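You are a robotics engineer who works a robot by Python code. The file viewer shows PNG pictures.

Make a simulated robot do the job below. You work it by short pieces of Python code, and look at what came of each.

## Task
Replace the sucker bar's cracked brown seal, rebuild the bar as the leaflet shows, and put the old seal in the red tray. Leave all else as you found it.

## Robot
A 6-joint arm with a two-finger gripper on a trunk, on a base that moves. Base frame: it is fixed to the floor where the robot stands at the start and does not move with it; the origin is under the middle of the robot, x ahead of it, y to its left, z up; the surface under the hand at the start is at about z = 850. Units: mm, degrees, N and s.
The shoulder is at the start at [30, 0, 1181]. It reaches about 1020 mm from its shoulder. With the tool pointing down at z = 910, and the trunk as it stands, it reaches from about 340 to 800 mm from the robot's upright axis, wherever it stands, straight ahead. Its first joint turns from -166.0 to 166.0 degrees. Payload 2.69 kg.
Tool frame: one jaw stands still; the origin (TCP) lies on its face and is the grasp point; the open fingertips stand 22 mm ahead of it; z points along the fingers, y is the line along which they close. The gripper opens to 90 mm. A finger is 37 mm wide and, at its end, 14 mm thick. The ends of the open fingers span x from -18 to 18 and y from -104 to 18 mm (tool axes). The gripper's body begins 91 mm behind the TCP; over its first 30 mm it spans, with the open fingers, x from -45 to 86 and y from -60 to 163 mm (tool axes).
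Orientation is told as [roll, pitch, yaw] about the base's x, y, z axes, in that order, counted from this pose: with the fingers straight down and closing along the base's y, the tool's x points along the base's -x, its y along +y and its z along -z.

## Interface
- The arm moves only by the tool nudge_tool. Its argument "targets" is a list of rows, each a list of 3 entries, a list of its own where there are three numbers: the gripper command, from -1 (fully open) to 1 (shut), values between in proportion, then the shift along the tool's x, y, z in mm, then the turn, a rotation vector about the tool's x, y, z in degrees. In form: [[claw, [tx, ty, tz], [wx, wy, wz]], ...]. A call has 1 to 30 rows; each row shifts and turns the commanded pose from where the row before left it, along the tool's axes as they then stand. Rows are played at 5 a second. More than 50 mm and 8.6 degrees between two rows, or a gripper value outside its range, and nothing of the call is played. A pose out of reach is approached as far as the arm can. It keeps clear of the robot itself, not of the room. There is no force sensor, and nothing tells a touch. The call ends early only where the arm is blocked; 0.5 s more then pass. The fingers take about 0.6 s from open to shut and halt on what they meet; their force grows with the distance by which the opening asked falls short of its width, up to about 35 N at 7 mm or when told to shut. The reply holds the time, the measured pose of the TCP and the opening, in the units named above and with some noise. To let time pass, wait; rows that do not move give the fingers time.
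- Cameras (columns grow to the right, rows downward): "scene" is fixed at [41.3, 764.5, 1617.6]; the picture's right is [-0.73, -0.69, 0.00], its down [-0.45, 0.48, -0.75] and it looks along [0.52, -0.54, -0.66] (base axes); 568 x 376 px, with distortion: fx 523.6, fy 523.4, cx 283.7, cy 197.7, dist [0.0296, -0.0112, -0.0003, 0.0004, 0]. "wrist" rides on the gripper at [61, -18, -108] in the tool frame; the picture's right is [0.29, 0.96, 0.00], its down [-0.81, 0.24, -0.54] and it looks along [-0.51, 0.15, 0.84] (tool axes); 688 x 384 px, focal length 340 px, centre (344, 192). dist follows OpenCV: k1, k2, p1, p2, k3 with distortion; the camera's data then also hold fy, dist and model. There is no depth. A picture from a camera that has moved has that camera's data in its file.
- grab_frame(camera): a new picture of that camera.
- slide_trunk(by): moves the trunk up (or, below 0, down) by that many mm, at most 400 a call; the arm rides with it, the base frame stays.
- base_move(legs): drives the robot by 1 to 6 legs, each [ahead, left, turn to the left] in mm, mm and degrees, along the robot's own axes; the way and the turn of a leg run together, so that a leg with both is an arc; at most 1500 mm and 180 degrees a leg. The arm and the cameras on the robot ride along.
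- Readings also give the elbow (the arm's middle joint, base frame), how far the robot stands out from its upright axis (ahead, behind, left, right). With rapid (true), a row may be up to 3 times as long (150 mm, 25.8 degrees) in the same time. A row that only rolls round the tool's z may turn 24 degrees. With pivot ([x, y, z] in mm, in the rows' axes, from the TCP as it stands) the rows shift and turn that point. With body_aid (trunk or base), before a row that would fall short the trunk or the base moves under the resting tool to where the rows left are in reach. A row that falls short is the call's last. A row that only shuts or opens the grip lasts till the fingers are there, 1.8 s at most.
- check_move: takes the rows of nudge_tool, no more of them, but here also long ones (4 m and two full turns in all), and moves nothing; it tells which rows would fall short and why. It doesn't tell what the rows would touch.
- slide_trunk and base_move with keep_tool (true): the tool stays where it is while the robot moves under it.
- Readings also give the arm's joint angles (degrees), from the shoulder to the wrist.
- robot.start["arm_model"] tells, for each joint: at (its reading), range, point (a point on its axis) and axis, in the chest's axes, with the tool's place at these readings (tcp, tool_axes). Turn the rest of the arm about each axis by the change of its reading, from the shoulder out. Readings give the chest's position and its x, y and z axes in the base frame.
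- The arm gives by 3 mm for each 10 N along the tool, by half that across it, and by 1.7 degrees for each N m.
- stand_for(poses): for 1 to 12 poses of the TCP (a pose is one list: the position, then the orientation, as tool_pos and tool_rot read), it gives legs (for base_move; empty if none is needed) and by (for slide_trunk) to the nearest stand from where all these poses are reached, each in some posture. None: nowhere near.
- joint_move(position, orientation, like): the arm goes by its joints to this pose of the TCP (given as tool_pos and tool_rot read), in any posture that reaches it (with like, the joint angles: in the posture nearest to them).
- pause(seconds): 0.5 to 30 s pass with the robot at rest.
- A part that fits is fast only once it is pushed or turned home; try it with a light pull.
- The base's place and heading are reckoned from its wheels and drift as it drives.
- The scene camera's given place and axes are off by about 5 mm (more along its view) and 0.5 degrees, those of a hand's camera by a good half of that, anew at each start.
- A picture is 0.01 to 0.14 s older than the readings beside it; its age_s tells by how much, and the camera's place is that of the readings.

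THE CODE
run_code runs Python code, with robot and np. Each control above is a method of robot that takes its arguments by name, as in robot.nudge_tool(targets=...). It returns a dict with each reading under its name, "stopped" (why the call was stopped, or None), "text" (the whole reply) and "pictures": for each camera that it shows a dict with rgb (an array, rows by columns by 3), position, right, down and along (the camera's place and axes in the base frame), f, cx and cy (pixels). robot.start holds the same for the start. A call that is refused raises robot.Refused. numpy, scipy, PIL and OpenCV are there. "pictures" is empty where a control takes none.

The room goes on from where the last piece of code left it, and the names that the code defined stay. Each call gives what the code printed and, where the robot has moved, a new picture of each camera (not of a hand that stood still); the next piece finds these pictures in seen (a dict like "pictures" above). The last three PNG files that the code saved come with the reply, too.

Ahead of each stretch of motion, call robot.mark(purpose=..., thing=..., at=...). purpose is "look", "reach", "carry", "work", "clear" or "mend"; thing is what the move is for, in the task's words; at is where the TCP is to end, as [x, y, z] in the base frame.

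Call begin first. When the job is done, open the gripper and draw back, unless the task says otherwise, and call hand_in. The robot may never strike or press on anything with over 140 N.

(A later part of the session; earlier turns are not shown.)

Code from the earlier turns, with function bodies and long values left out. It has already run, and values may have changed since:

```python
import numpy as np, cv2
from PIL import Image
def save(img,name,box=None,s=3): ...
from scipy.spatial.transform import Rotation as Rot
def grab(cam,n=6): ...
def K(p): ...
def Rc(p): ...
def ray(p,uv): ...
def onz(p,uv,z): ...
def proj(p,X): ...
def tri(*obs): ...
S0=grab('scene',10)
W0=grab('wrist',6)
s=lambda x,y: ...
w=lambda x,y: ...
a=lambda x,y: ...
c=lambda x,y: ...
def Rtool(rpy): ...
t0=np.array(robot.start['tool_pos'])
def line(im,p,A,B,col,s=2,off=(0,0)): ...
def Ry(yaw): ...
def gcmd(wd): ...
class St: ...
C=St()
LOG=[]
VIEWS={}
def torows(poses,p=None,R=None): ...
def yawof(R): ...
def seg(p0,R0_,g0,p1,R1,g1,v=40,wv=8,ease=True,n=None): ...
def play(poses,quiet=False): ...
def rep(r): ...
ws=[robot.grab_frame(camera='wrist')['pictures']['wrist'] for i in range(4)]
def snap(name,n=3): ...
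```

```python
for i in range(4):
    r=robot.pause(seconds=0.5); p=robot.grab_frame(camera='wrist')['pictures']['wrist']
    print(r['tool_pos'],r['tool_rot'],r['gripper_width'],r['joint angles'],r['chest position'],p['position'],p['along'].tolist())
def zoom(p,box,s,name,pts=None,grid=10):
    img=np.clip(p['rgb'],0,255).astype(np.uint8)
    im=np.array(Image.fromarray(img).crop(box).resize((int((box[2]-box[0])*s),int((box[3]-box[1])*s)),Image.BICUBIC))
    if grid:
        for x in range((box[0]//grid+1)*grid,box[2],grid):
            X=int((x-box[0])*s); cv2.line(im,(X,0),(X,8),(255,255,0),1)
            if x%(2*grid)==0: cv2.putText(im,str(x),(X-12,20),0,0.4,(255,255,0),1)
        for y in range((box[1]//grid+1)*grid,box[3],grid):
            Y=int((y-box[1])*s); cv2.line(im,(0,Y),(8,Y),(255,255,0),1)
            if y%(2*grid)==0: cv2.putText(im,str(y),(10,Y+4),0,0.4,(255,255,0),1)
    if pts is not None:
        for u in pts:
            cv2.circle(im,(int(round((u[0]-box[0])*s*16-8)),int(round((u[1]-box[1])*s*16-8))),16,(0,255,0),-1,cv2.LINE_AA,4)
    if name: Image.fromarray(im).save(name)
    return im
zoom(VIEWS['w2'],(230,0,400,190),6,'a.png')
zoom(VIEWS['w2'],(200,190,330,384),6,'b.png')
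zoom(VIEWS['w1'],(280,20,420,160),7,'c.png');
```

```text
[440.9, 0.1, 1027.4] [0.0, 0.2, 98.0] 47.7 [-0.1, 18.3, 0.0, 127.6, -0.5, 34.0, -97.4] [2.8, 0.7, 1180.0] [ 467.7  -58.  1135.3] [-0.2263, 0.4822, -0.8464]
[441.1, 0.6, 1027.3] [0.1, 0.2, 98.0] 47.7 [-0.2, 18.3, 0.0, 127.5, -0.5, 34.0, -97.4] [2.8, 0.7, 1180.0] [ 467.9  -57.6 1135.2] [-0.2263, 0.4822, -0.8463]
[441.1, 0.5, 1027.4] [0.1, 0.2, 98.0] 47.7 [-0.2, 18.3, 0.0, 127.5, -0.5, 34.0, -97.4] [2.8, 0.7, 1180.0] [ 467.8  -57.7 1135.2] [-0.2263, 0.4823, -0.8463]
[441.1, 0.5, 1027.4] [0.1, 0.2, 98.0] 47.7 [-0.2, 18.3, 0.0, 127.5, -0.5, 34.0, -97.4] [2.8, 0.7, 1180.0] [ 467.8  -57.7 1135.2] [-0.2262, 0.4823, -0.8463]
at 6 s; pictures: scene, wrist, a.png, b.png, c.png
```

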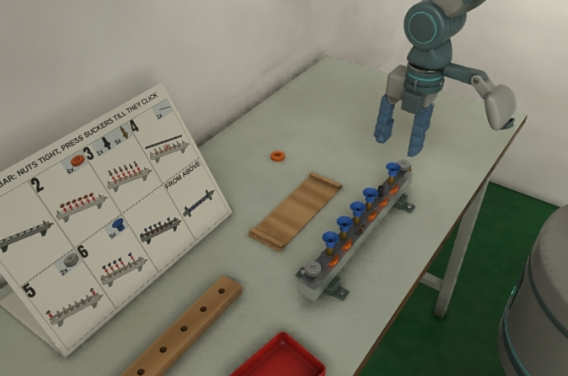

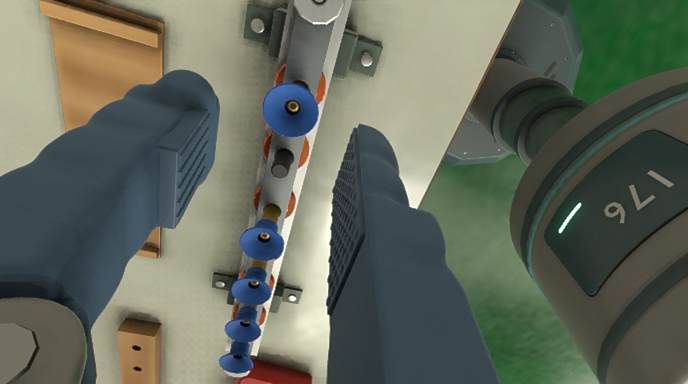

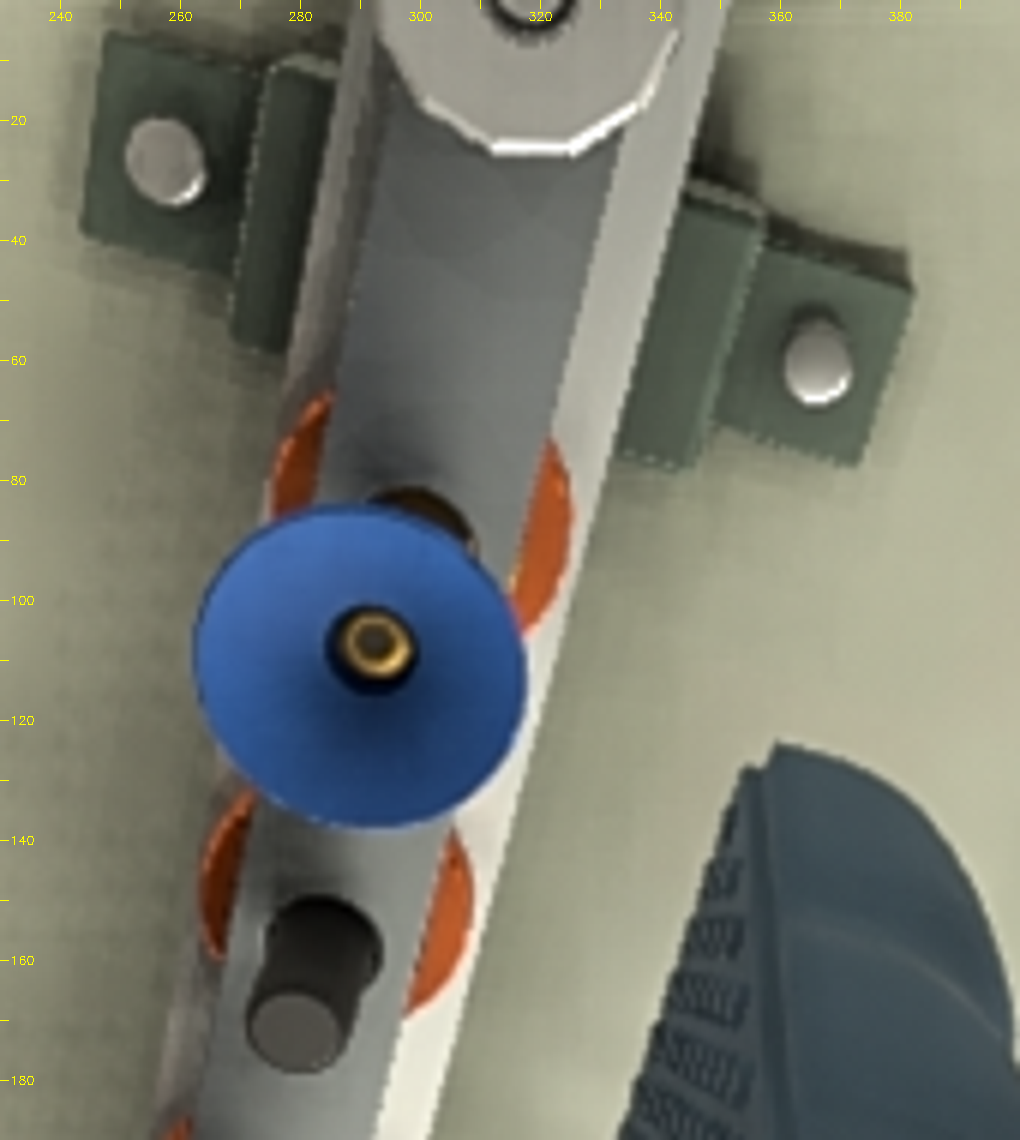

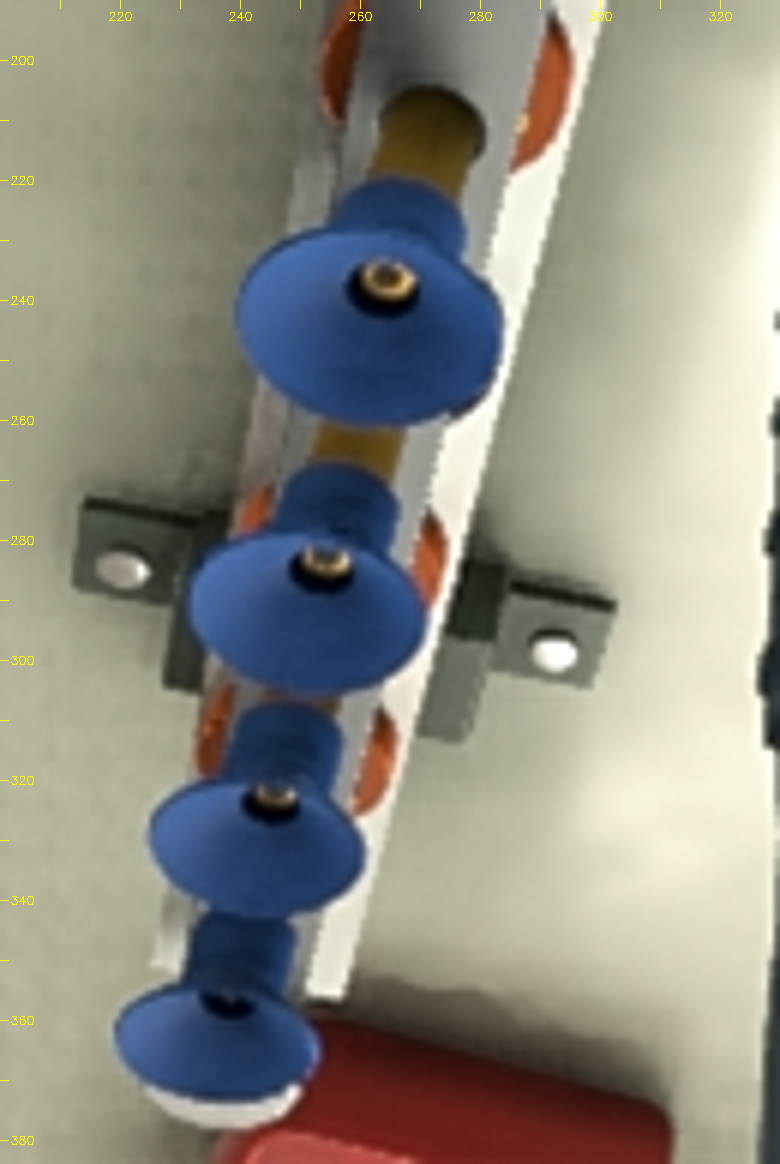

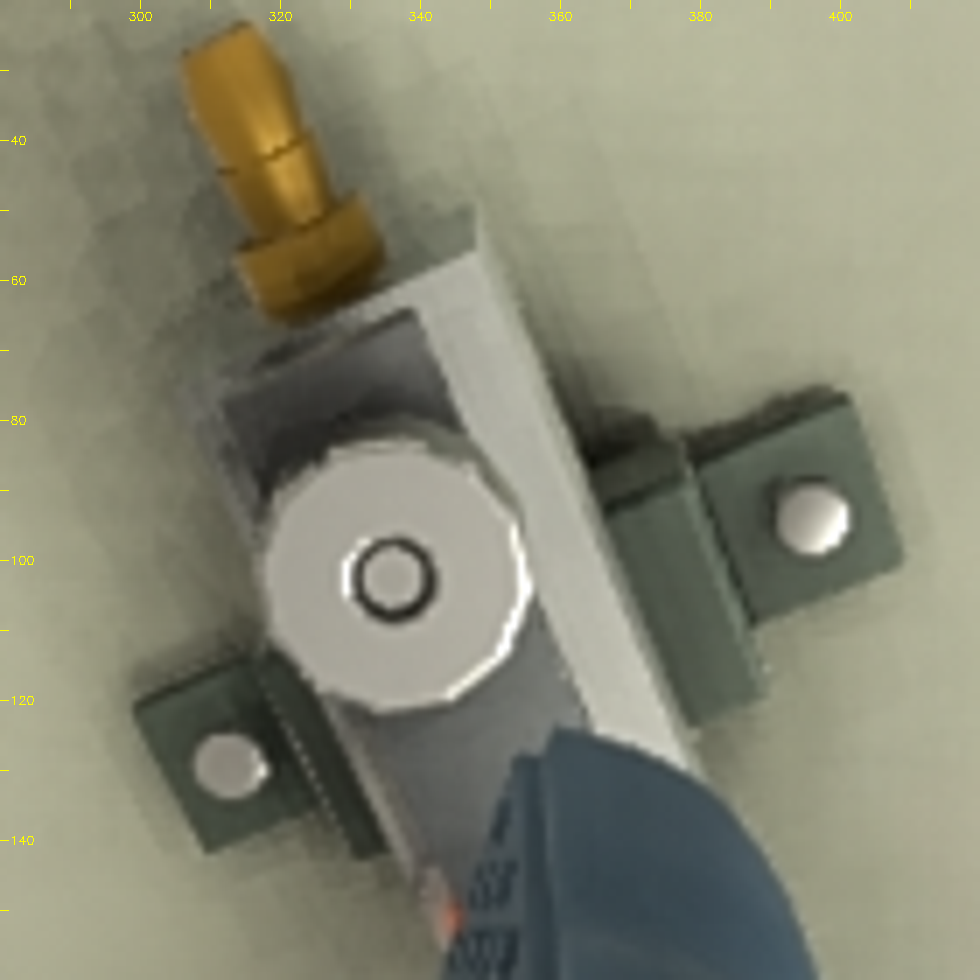

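```python
C.last=r; snap('w2b')
for k in ['w2b']:
    p=VIEWS[k]; R=Rtool(p['tool_rot'])
    with np.printoptions(precision=3): print(k,R.T@(p['position']-p['tool_pos']), Rot.from_matrix(R.T@Rc(p)).as_rotvec(degrees=True), p['position'])
def tile(ims,name):
    h=max(i.shape[0] for i in ims)
    Image.fromarray(np.hstack([np.pad(i,((0,h-i.shape[0]),(0,4),(0,0))) for i in ims])).save(name)
tile([zoom(VIEWS['w0'],(430,150,490,230),7,None),zoom(VIEWS['w0'],(600,170,670,250),7,None),zoom(VIEWS['w0'],(550,260,600,300),7,None)],'a.png')
tile([zoom(VIEWS['w1'],(190,160,280,220),7,None),zoom(VIEWS['w1'],(235,300,335,340),7,None)],'b.png')
tile([zoom(VIEWS['w2'],(30,0,175,60),6,None),zoom(VIEWS['w2'],(110,235,175,384),6,None)],'c.png')
```

```text
w2b [  61.725  -18.152 -107.617] [-27.807 -20.598  71.113] [ 467.8  -57.7 1135.2]
at 6 s; pictures: a.png, b.png, c.png
```

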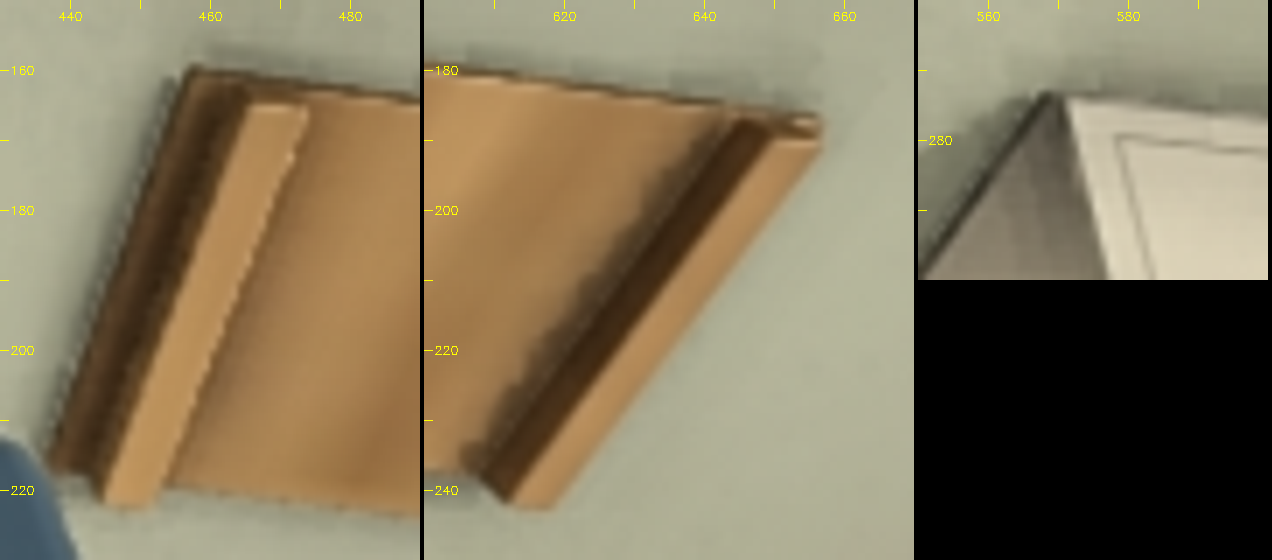

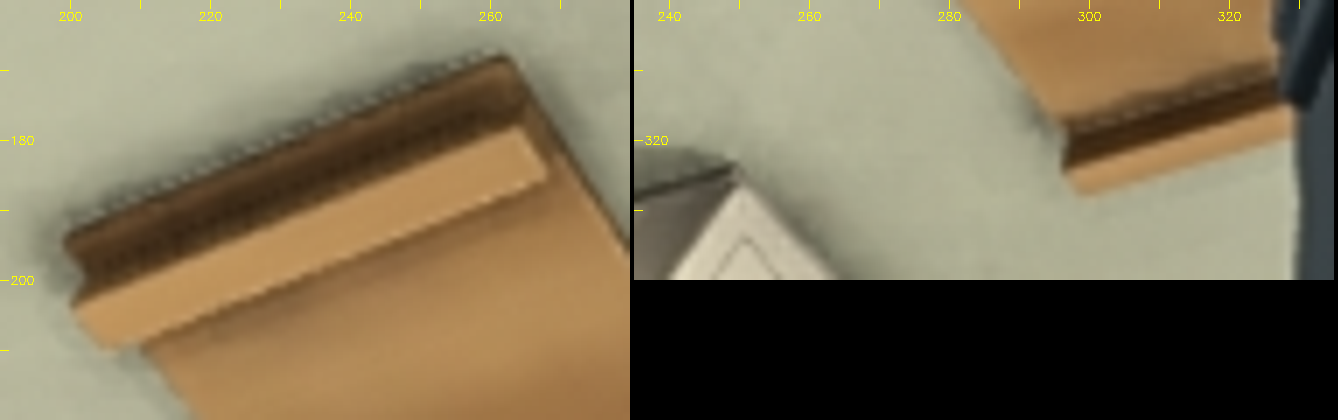

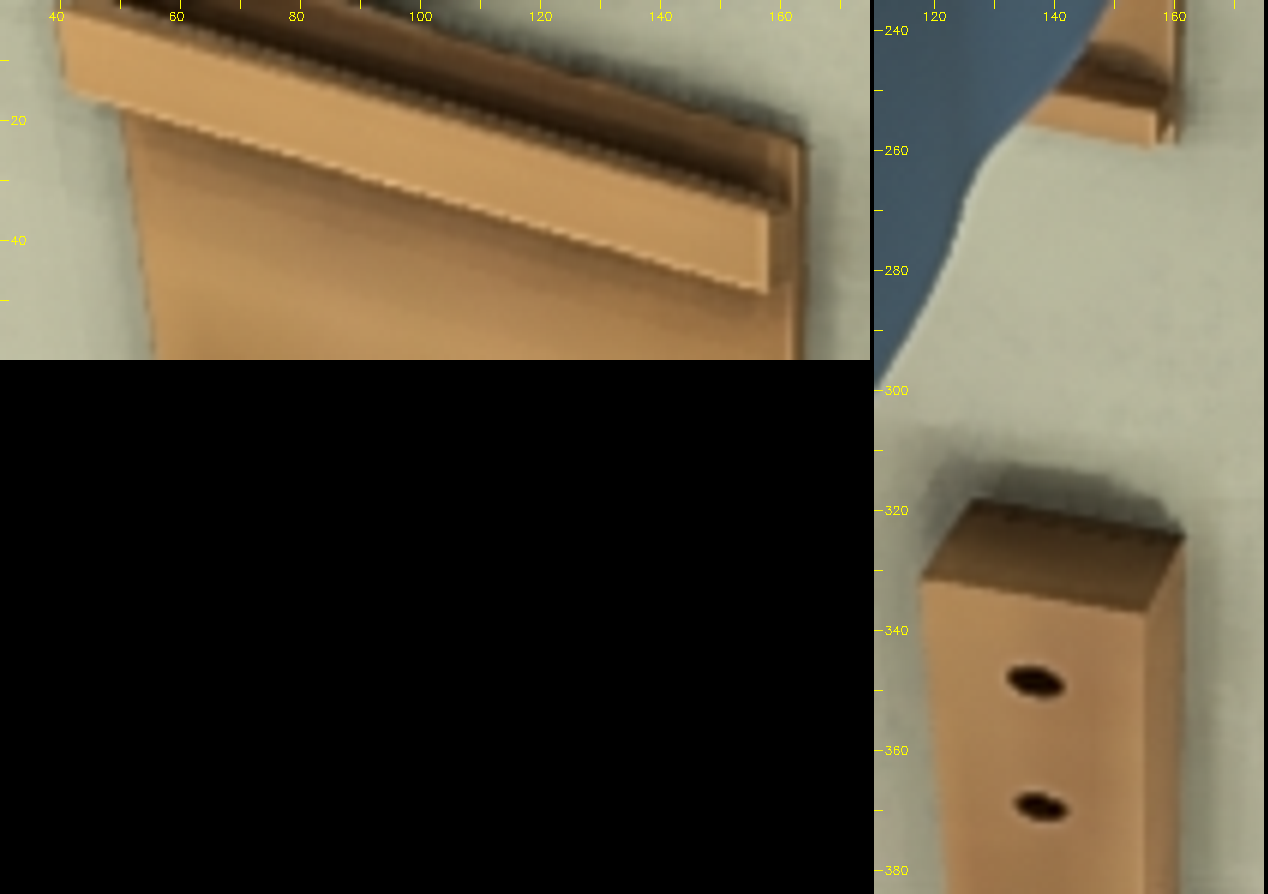

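```python
from scipy.optimize import least_squares
OBS={}
def add(v,d):
    for k,u in d.items(): OBS[(v,k)]=np.array(u,float)
add('w0',dict(studA=(465.6,65.6),A1=(494.8,3.4),A2=(462.8,98.2),st1=(547.6,82.6),plug=(601.6,88.6),st3=(670.8,102.2),sc1=(439.4,43),sc2=(431.8,72.4),bc=(437.2,30),pf1=(447.4,104.6),pf2=(469.6,108.2),
  r1=(430+246/7,150+104/7),r2=(430+308/7,150+107/7),r3=(430+101/7,150+504/7),r4=(430+152/7,150+510/7),r5=(600+(771-424)/7,170+138/7),r6=(600+(824-424)/7,170+143/7),r7=(600+(508-424)/7,170+505/7),r8=(600+(551-424)/7,170+510/7),lf=(550+(1116-918)/7,260+134/7)))
add('w1',dict(studA=(336,102.9),A1=(396,94),A2=(313,129.4),sc1=(339,64.3),sc2=(311.3,77.3),bc=(348.3,55.7),pf1=(299.1,121.6),pf2=(309.3,141.9),pn1=(401.3,76.7),pn2=(409.3,100.7),
  r1=(190+521/7,160+124/7),r2=(190+550/7,160+177/7),r3=(190+70/7,160+309/7),r4=(190+106/7,160+355/7),r7=(235+(1062-634)/7,300+173/7),r8=(235+(1083-634)/7,300+198/7),lf=(235+(746-634)/7,300+234/7)))
w2o=dict(A1=(366.3,61),A2=(257.5,26.8),st1=(292.5,107.3),plug=(279.3,172),pf1=(247.7,5.5),pf2=(243.5,38.7),pn1=(382.3,48.3),pn2=(373,77.8),st3=(264.3,236.3),B1=(292.3,298.8),B2=(220.5,284.8),
  r1=(30+768/6,215/6),r2=(30+769/6,294/6),r4=(30+66/6,94/6),r5=(110+(1156-874)/6,235+112/6),r6=(110+(1156-874)/6,235+148/6),h1=(110+(1035-874)/6,235+681/6),h2=(110+(1041-874)/6,235+807/6))
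def gray(p): return cv2.cvtColor(np.clip(p['rgb'],0,255).astype(np.uint8),cv2.COLOR_RGB2GRAY)
def track(pa,pb,d,win=15):
    P0=np.array([np.array(u)-0.5 for u in d.values()],np.float32).reshape(-1,1,2)
    P1,st,err=cv2.calcOpticalFlowPyrLK(gray(pa),gray(pb),P0,None,winSize=(win,win),maxLevel=1)
    return {k:P1[i,0]+0.5 for i,k in enumerate(d)}
add('w2b',track(VIEWS['w2'],VIEWS['w2b'],w2o))
VIEWS['S']=S0
add('S',dict(studA=s(948,103),plug=s(768,291),A1=s(993,453),B1=s(457,1142),B2=s(145,972),h1=a(554,727),h2=a(508,772),pn1=s(1043,452),pn2=s(1003,501)))
CAL=St(); CAL.m=np.zeros(6); CAL.s=np.zeros(6); CAL.v={}
def adj(p,m,v=None):
    q=dict(p); R=Rc(p); pos=np.array(p['position'],float)+R@m[:3]; R=R@Rot.from_rotvec(m[3:6],degrees=True).as_matrix()
    if v is not None: pos=pos+v[:3]; R=Rot.from_rotvec(v[3:],degrees=True).as_matrix()@R
    q['position']=pos; q['right'],q['down'],q['along']=R.T; return q
def cam(p):
    if isinstance(p,str): p=VIEWS[p]
    return adj(p,CAL.s if 'dist' in p else CAL.m)
def bundle(extra=None,sig={},verbose=True):
    vs=sorted({v for v,k in OBS}); ks=sorted({k for v,k in OBS if sum((u,k) in OBS for u in vs)>1})
    X0=np.array([tri(*[(VIEWS[v],OBS[(v,k)]) for v in vs if (v,k) in OBS])[0] for k in ks])
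    wv=[v for v in vs if v!='S']
    def un(x): return x[:6],x[6:12],{v:x[12+6*i:18+6*i] for i,v in enumerate(wv)},dict(zip(ks,x[12+6*len(wv):].reshape(-1,3)))
    def f(x,det=False):
        m,s_,vv,X=un(x); res=[m[:3]/2.5,m[3:]/0.3,s_[:3]/5,s_[3:]/0.5]; D={}
        for v in vs:
            p=adj(VIEWS[v],s_) if v=='S' else adj(VIEWS[v],m,vv[v])
            kk=[k for k in ks if (v,k) in OBS]
            e=proj(p,[X[k] for k in kk])-np.array([OBS[(v,k)] for k in kk]); res.append(e.ravel()/0.4); D[v]=dict(zip(kk,e))
            if v!='S': sp,sr=sig.get(v,(0.4,0.1)); res+= [vv[v][:3]/sp,vv[v][3:]/sr]
        if extra: res.append(np.array(extra(X,m),float))
        return D if det else np.concatenate(res)
    x0=np.concatenate([np.zeros(12+6*len(wv)),X0.ravel()])
    sol=least_squares(f,x0,loss='soft_l1',f_scale=2); m,s_,vv,X=un(sol.x)
    cov=np.linalg.inv(sol.jac.T@sol.jac)
    CAL.m,CAL.s,CAL.v,CAL.X=m,s_,vv,X
    if verbose:
      with np.printoptions(precision=2):
        print('mount',m,'sd',np.sqrt(np.diag(cov))[:6]); print('scene',s_)
        for v in vv: print(v,vv[v])
        for v,d in f(sol.x,True).items(): print(v,'rms',np.sqrt(np.mean(np.square(list(d.values())))).round(2),{k:e for k,e in d.items() if np.abs(e).max()>0.8})
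    return X
X=bundle(sig={'w1':(0.8,0.2)})
for k,v in X.items(): print(k,v)
```

```text
mount [ 1.93  0.21 -0.34  0.22 -0.02 -0.03] sd [0.86 1.45 2.08 0.13 0.17 0.22]
scene [-1.99  0.51  1.86  0.08 -0.44  0.13]
w0 [0.03 0.06 0.09 0.02 0.01 0.04]
w1 [ 0.02 -0.43  0.28 -0.12  0.05  0.11]
w2b [-0.05  0.04 -0.16  0.03 -0.02 -0.06]
S rms 0.11 {}
w0 rms 0.18 {}
w1 rms 0.17 {}
w2b rms 0.14 {}
A1 [427.5 -18.  857.8]
A2 [510.9  -6.  858.5]
B1 [385.9 261.  857. ]
B2 [470.1 272.6 857.7]
bc [459.4 -69.9 905.9]
h1 [538.9 415.2 871.4]
h2 [531.8 463.1 871.5]
lf [685.2 252.9 870. ]
pf1 [522.1 -16.2 855.1]
pf2 [519.    7.3 854.2]
plug [459.2  55.  940.4]
pn1 [419.6 -30.9 854.2]
pn2 [416.2  -7.8 854.3]
r1 [576.5  31.  859. ]
r2 [573.5  38.8 862.8]
r3 [649.8  38.  869.5]
r4 [652.3  50.4 864. ]
r5 [547.7 267.3 846.2]
r6 [545.2 272.2 850.1]
r7 [612.7 239.6 879.9]
r8 [613.8 253.  875.5]
sc1 [466.4 -69.1 922.5]
sc2 [487.1 -66.3 924.9]
st1 [466.2   7.3 950.5]
st3 [452.3 103.  949.4]
studA [474.3 -47.4 934.4]
at 6 s; pictures: none, as the robot has not moved
```

```python
from scipy.ndimage import map_coordinates
def circ(c,r,n=72,a0=0,a1=360):
    t=np.radians(np.linspace(a0,a1,n,endpoint=(a1-a0)<360)); return np.array(c)+r*np.c_[np.cos(t),np.sin(t),0*t]
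def edges(p,c,r,chan,n=72,a0=0,a1=360,rng=3,sign=-1):
    img=chan(p['rgb'].astype(float)); U=proj(p,circ(c,r,n,a0,a1)); V=proj(p,circ(c,r+0.5,n,a0,a1))
    T=np.gradient(U,axis=0); N=np.c_[T[:,1],-T[:,0]]; N/=np.linalg.norm(N,axis=1)[:,None]; N*=np.sign(np.sum(N*(V-U),1))[:,None]
    ts=np.arange(-rng,rng+.01,0.1); out=[]
    for u,nn in zip(U,N):
        q=u+ts[:,None]*nn
        if q.min()<1 or q[:,0].max()>img.shape[1]-1 or q[:,1].max()>img.shape[0]-1: continue
        v=map_coordinates(img,[q[:,1]-.5,q[:,0]-.5],order=1); g=np.convolve(np.gradient(v),np.ones(9)/9,'same'); g=np.abs(g) if sign==0 else g*sign
        i=np.argmax(g)
        if 4<i<len(ts)-5 and g[i]>0.5:
            wgt=np.clip(g-0.6*g[i],0,None)*(np.abs(ts-ts[i])<1.2); out.append(u+nn*(wgt@ts/wgt.sum()))
    return np.array(out)
blue=lambda I:I[...,2]-I[...,0]
lum=lambda I:I.mean(-1)
orange=lambda I:I[...,0]-I[...,2]
def fitcirc(ps,c,r,chan,fix=(),it=3,**kw):
    x=np.array([*c,r],float); free=[i for i in range(4) if 'xyzr'[i] not in fix]
    for _ in range(it):
        E=[edges(p,x[:3],x[3],chan,**kw) for p in ps]
        def f(y):
            z=x.copy(); z[free]=y
            return np.concatenate([[np.linalg.norm(onz(p,u,z[2])-z[:3])-z[3] for u in e] for p,e in zip(ps,E)])
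        sol=least_squares(f,x[free],loss='cauchy',f_scale=0.2); x[free]=sol.x
    return x,float(np.median(np.abs(sol.fun))),len(sol.fun)
np.set_printoptions(precision=2,suppress=True)
ps=[cam('w0'),cam('w2b')]
x,e,n=fitcirc(ps,(466.2,7.3,959),15,blue,rng=4); print(x,e,n)
U=np.array([-0.1462,0.9893,0]); Nn=np.array([0.9893,0.1462,0])
for i in (2,3,4,5):
    print(i+1,fitcirc([cam('w2b')],np.array([466.2,7.3,x[2]])+U*48*i,x[3],blue,fix='zr',rng=3))
c1=x[:3].copy(); c3=c1+96*U
def ov(p,circs): return np.vstack([proj(p,circ(c,r,36)) for c,r in circs])
cs=[(c1,x[3]),(c3,x[3]),((*c3[:2],937),8.5),((*c1[:2],937),8.5),((*c3[:2],922),6),((*c1[:2],922),6)]
zoom(cam('w0'),(500,40,688,135),7,'a.png',ov(cam('w0'),cs))
zoom(cam('S'),(325,150,425,290),8,'b.png',ov(cam('S'),cs))
zoom(cam('w2b'),(230,180,310,280),9,'c.png',ov(cam('w2b'),cs));
```

```text
[466.36   7.1  959.56  14.8 ] 0.10767062763341784 137
3 (array([452.1 , 102.01, 959.56,  14.8 ]), 0.10609000733121388, 70)
4 (array([445.43, 149.35, 959.56,  14.8 ]), 0.12764063486141275, 72)
5 (array([438.32, 196.97, 959.56,  14.8 ]), 0.3429717539294561, 63)
6 (array([430.93, 244.23, 959.56,  14.8 ]), 0.2588240277456677, 65)
at 6 s; pictures: a.png, b.png, c.png
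```

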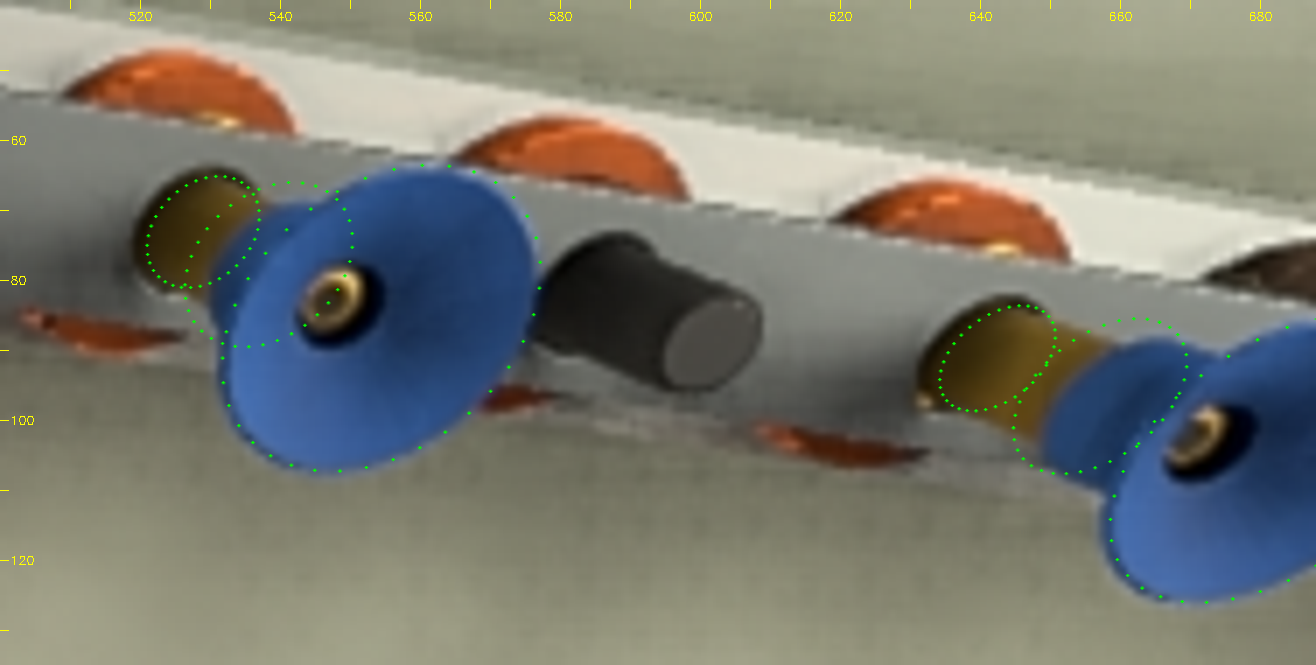

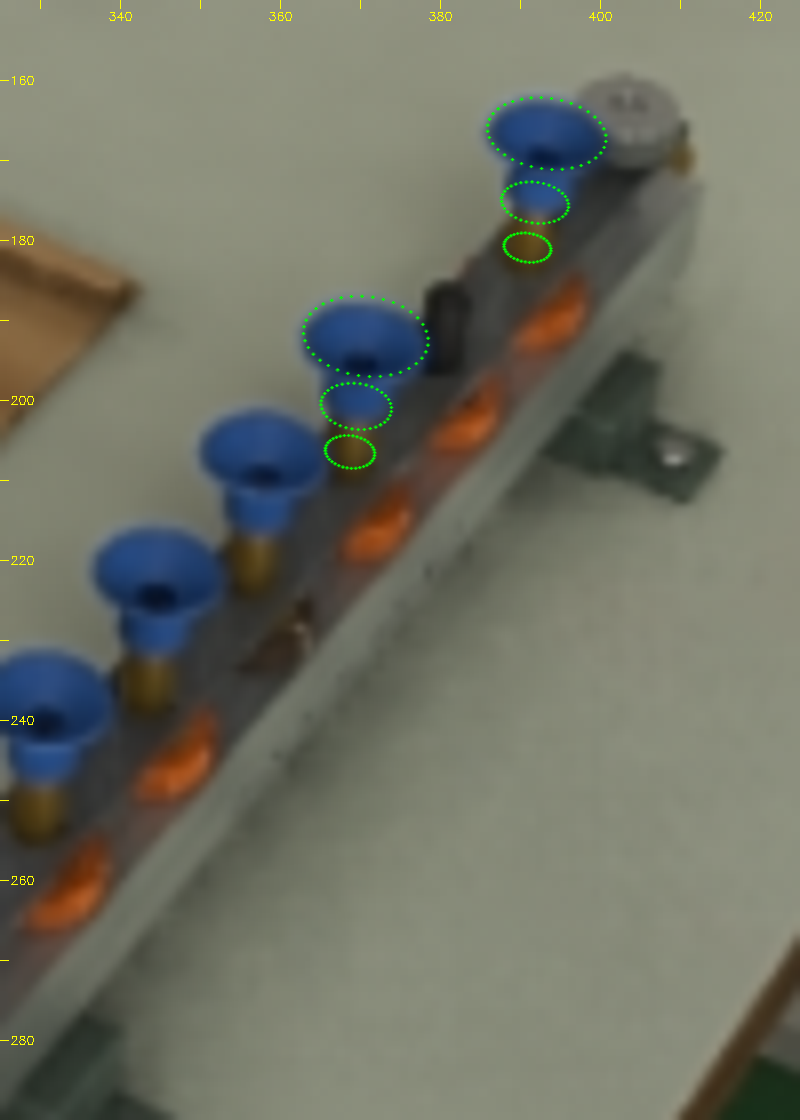

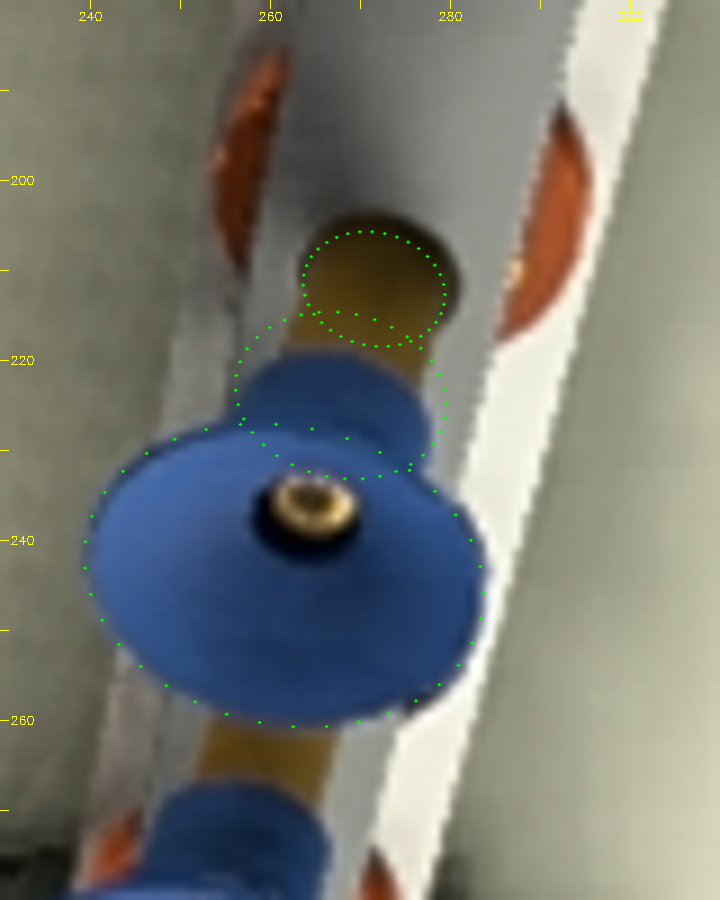

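```python
p=VIEWS['w2b']; R=Rtool(p['tool_rot'])
TC_p=R.T@(p['position']-p['tool_pos']); TC_R=R.T@Rc(p)
def toolcam(p):
    q=dict(p); q['position']=TC_p.copy(); q['right'],q['down'],q['along']=TC_R.T; return adj(q,CAL.m)
tile([zoom(VIEWS['w2b'],(140,60,230,240),5,None),zoom(VIEWS['w1'],(95,50,185,240),5,None),zoom(VIEWS['w0'],(0,30,90,240),5,None)],'a.png')
zoom(VIEWS['w0'],(315,115,405,325),6,'b.png');
```

```text
at 6 s; pictures: a.png, b.png
```

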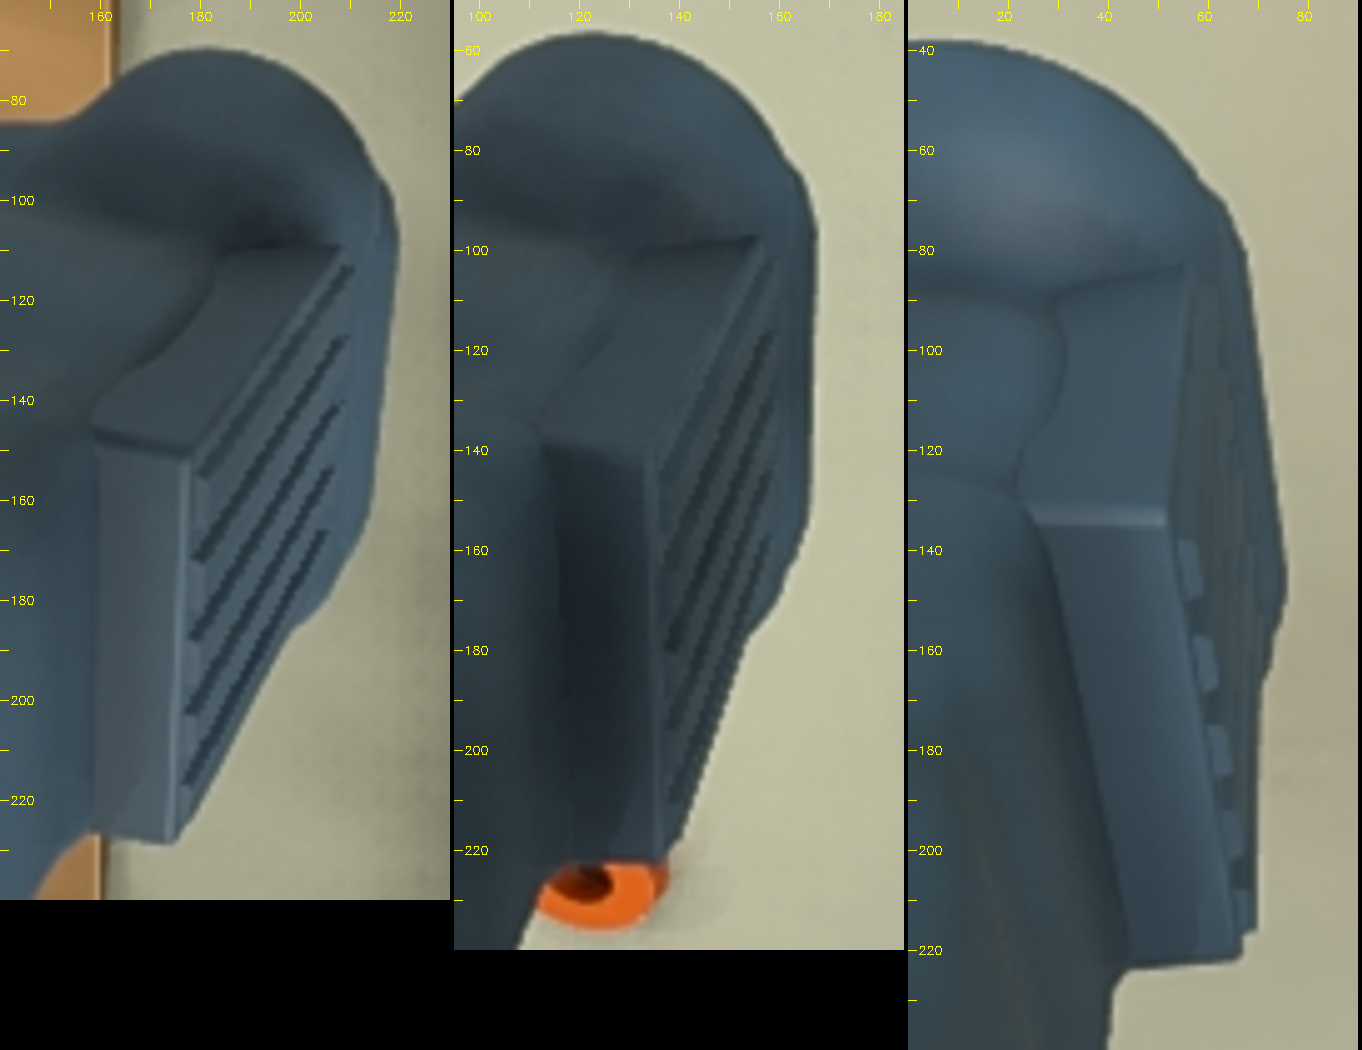

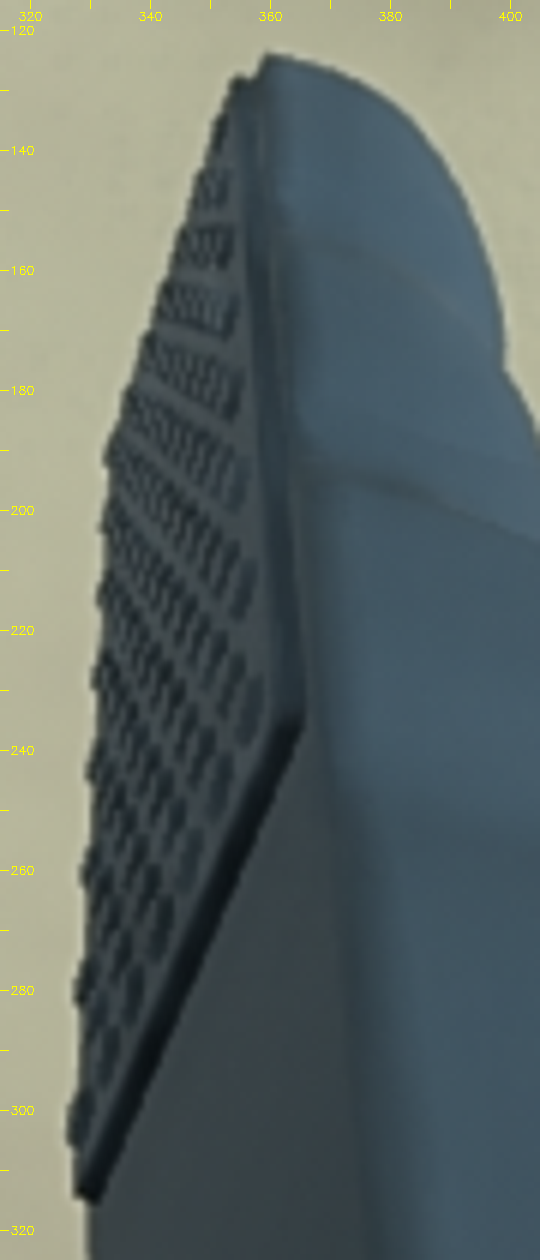

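```python
tc=toolcam(VIEWS['w2b'])
def onx(u,x):
    o,v=ray(tc,u); return o+v*(x-o[0])/v[0]
def sym(u1,u2):
    f=lambda h:(onx(u1,h[0])-onx(u2,-h[0]))[1:]
    so=least_squares(f,[12.]); h=so.x[0]; return h,onx(u1,h),so.fun
pads={47.7:((178,152),(175,228.5),(208.5,109.5),(198.5,186)),64.9:((135,141),(138,222),(156,97),(153.5,178)),89.9:((52,134),(67,222),(56,83),(71.5,167))}
for wd,(b1,b2,f1,f2) in pads.items():
    h,B,e=sym(b1,b2); F=onx(f1,h); 
    print(wd,'hw',round(h,1),'back',B,e,'front',F,'lean',np.degrees(np.arctan2(-(F[1]-B[1]),F[2]-B[2])).round(1), sym(f1,f2))
print('fixed back',sym((360.5,235),(327.5,314)),'tip',sym((354.5,128),(332.5,190)))
print('moving tip',[sym(*q) for q in [((219.5,106),(214,163)),((167.5,96),(166,155)),((68,80),(76,148))]])
```

```text
47.7 hw 13.2 back [ 13.16 -46.53 -27.53] [-0.16 -0.06] front [ 13.16 -49.18   4.01] lean 4.8 (np.float64(15.155265593116074), array([ 15.16, -47.84,  -0.55]), array([0.93, 0.28]))
64.9 hw 13.4 back [ 13.43 -56.93 -27.98] [-0.21 -0.1 ] front [ 13.43 -65.17   1.77] lean 15.5 (np.float64(15.217577911205487), array([ 15.22, -63.39,  -2.24]), array([0.5 , 0.22]))
89.9 hw 13.4 back [ 13.35 -72.29 -33.96] [-0.1  -0.07] front [ 13.35 -88.94  -7.39] lean 32.1 (np.float64(14.183684126906131), array([ 14.18, -87.71,  -9.1 ]), array([-0.69, -0.5 ]))
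fixed back (np.float64(14.694588166316217), array([ 14.69,   2.14, -45.9 ]), array([-0.07,  0.02])) tip (np.float64(15.238325035290767), array([15.24,  2.3 , 20.1 ]), array([ 0.46, -0.07]))
moving tip [(np.float64(11.99717025436993), array([ 12.  , -47.93,  12.27]), array([-0.28, -0.07])), (np.float64(11.744243861526266), array([ 11.74, -64.58,   8.96]), array([-0.03, -0.01])), (np.float64(12.005448558362335), array([ 12.01, -90.33,  -0.37]), array([0.12, 0.08]))]
at 6 s; pictures: none, as the robot has not moved
```

```python
def toolpose(p):
    R=Rc(p)@TC_R.T; return np.array(p['position'])-R@TC_p,R
S1=grab('scene',12); VIEWS['S1']=S1
t,R=toolpose(VIEWS['w2b'])
pts=[]
for y in (0,-48):
    for z in (22,12,0,-28):
        for x in (-15,0,15): pts.append(t+R@np.array([x,y,z]))
zoom(cam(S1),(365,85,445,170),12,'a.png',proj(cam(S1),pts));
zoom(cam(S1),(365,85,445,170),12,'b.png');
```

```text
at 6 s; pictures: a.png, b.png
```

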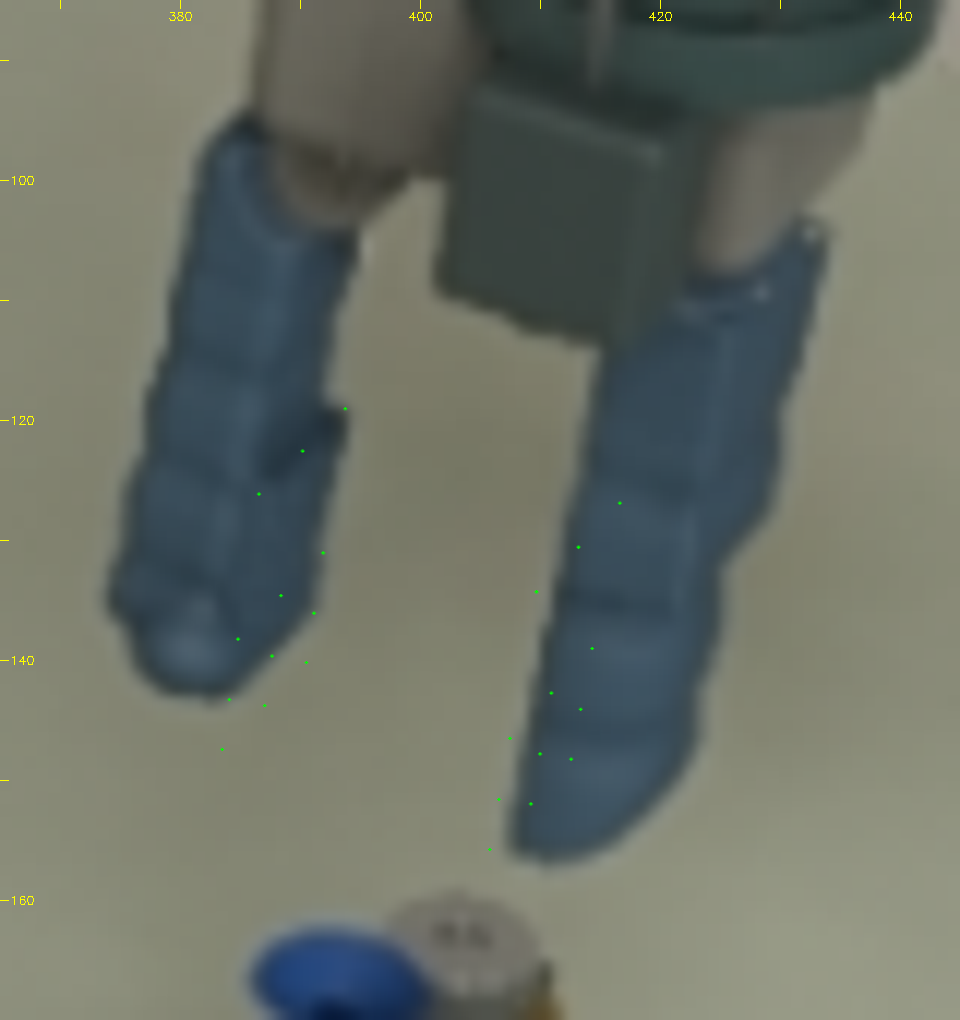

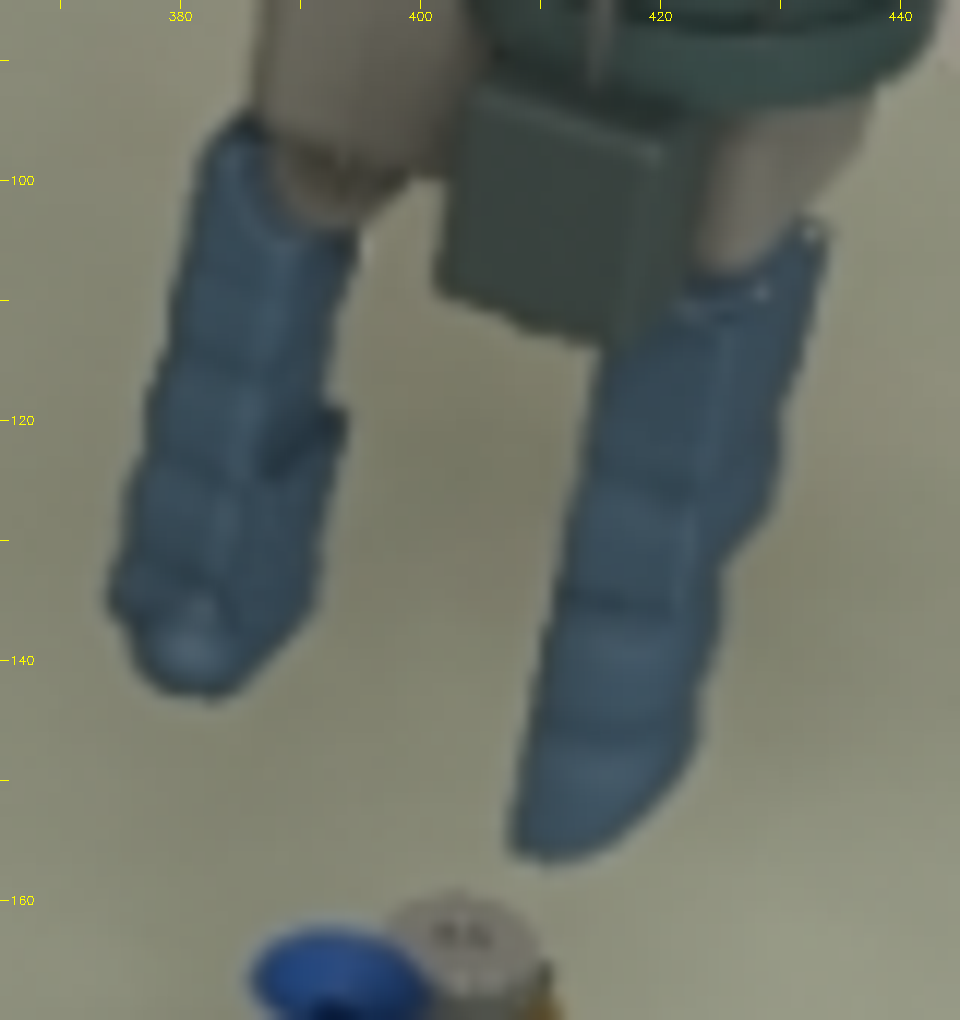

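```python
YAW=98.4; RB=Ry(YAW)
def now():
    p=robot.grab_frame(camera='wrist')['pictures']['wrist']; return toolpose(p)
def rpy(R): return Rot.from_matrix(R@np.diag([-1.,1,-1])).as_euler('xyz',degrees=True)
def sync():
    "take the measured pose as the origin of the next rows"
    C.p,C.R=now()
sync(); print(C.p,rpy(C.R))
tgt=c1-RB@np.array([0,-16.5,7]); print(tgt)
robot.mark(purpose='reach',thing='sucker 1 (next to the inlet)',at=tgt.tolist())
mid=tgt+[0,0,30]
play(seg(C.p,C.R,C.g,mid,RB,gcmd(41),v=25,ease=False)+seg(mid,RB,gcmd(41),tgt,RB,gcmd(41),v=13))
p=snap('g1'); t,R=toolpose(p); print(t,rpy(R),t-tgt)
x,e,n=fitcirc([cam(p)],c1,14.8,blue,fix='r',rng=6); print(x,e,n,R.T@(x[:3]-t))
zoom(cam(p),(180,60,420,260),5,'a.png',ov(cam(p),[(x[:3],x[3])]));
```

```text
[ 441.1    0.5 1027.4] [ 0.1  0.2 98. ]
[450.04   4.69 966.56]
t 7.4 cmd [450.04   4.69 966.56] 98.4 | meas [450.1, 4.1, 965.7] [0.0, -0.4, 98.5] d [ 0.06 -0.59 -0.86] w 41.2
[451.5    4.08 965.84] [-0.01 -0.52 98.4 ] [ 1.46 -0.62 -0.71]
[467.87   7.7  957.77  14.8 ] 0.12638193155493482 72 [ -1.12 -16.72   8.09]
at 7 s; pictures: scene, wrist, a.png
```

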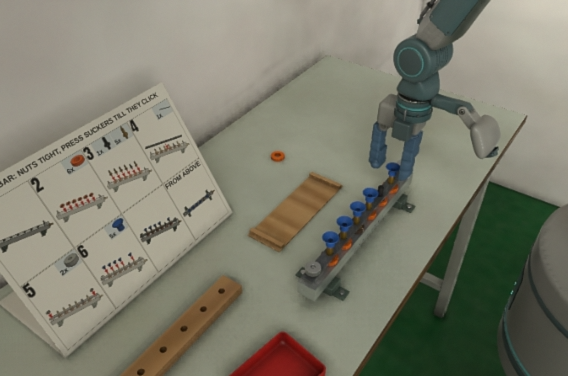

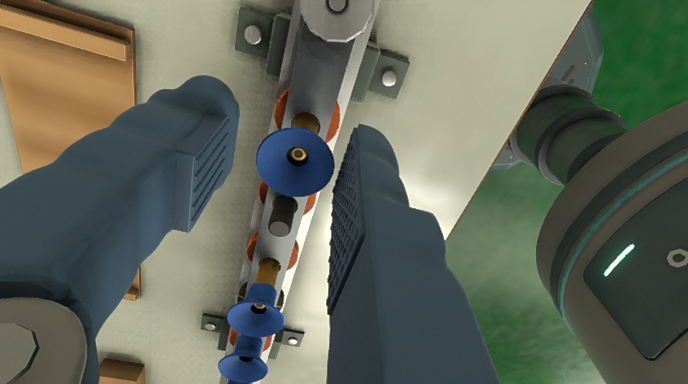

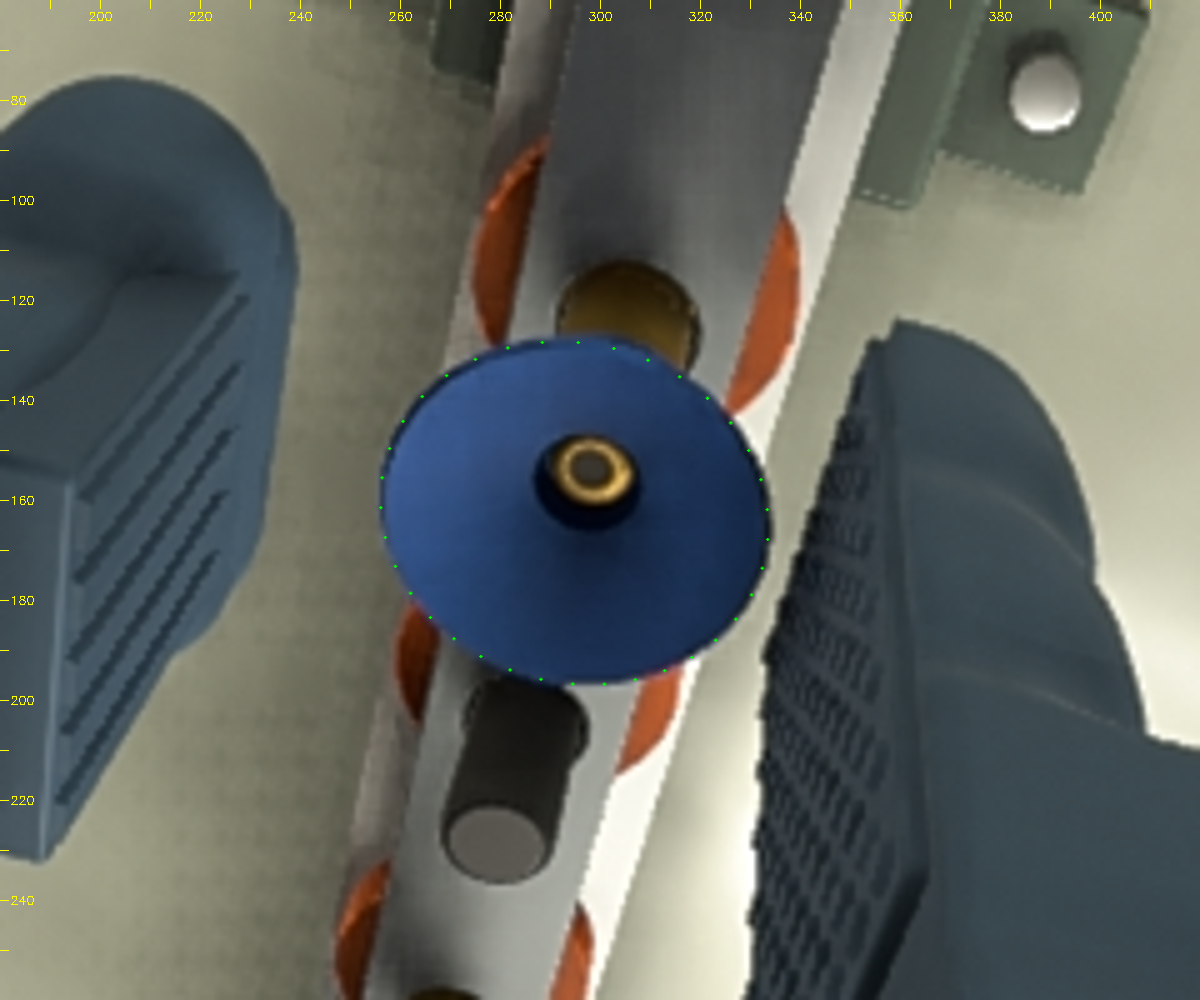

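```python
t,R=now(); print(t,rpy(R))
r=robot.pause(seconds=0.5); C.last=r; print(r['tool_pos'],r['tool_rot'],r['chest position'],r['chest axes'])
p=snap('g1b'); t,R=toolpose(p); print(t,rpy(R),t-tgt)
x,e,n=fitcirc([cam(p)],c1,14.8,blue,fix='r',rng=6); print(x,e,n,R.T@(x[:3]-t))
tile([zoom(p,(225,0,420,110),5,None),zoom(p,(190,290,310,360),5,None)],'a.png')
zoom(p,(240,100,350,290),6,'b.png')
tile([zoom(p,(90,10,150,70),6,None),zoom(p,(110,270,150,310),6,None)],'c.png')
```

```text
[451.5    4.08 965.84] [-0.01 -0.52 98.4 ]
[450.2, 4.1, 965.8] [0.0, -0.4, 98.5] [3.1, 0.7, 1180.0] [[1.0, 0.0, -0.0027], [0.0, 1.0, 0.0], [0.0027, 0.0, 1.0]]
[451.72   4.06 965.93] [-0.02 -0.51 98.4 ] [ 1.68 -0.63 -0.63]
[468.08   7.62 957.36  14.8 ] 0.13207468801041244 72 [ -1.05 -16.7    8.58]
at 8 s; pictures: scene, wrist, a.png, b.png, c.png
```

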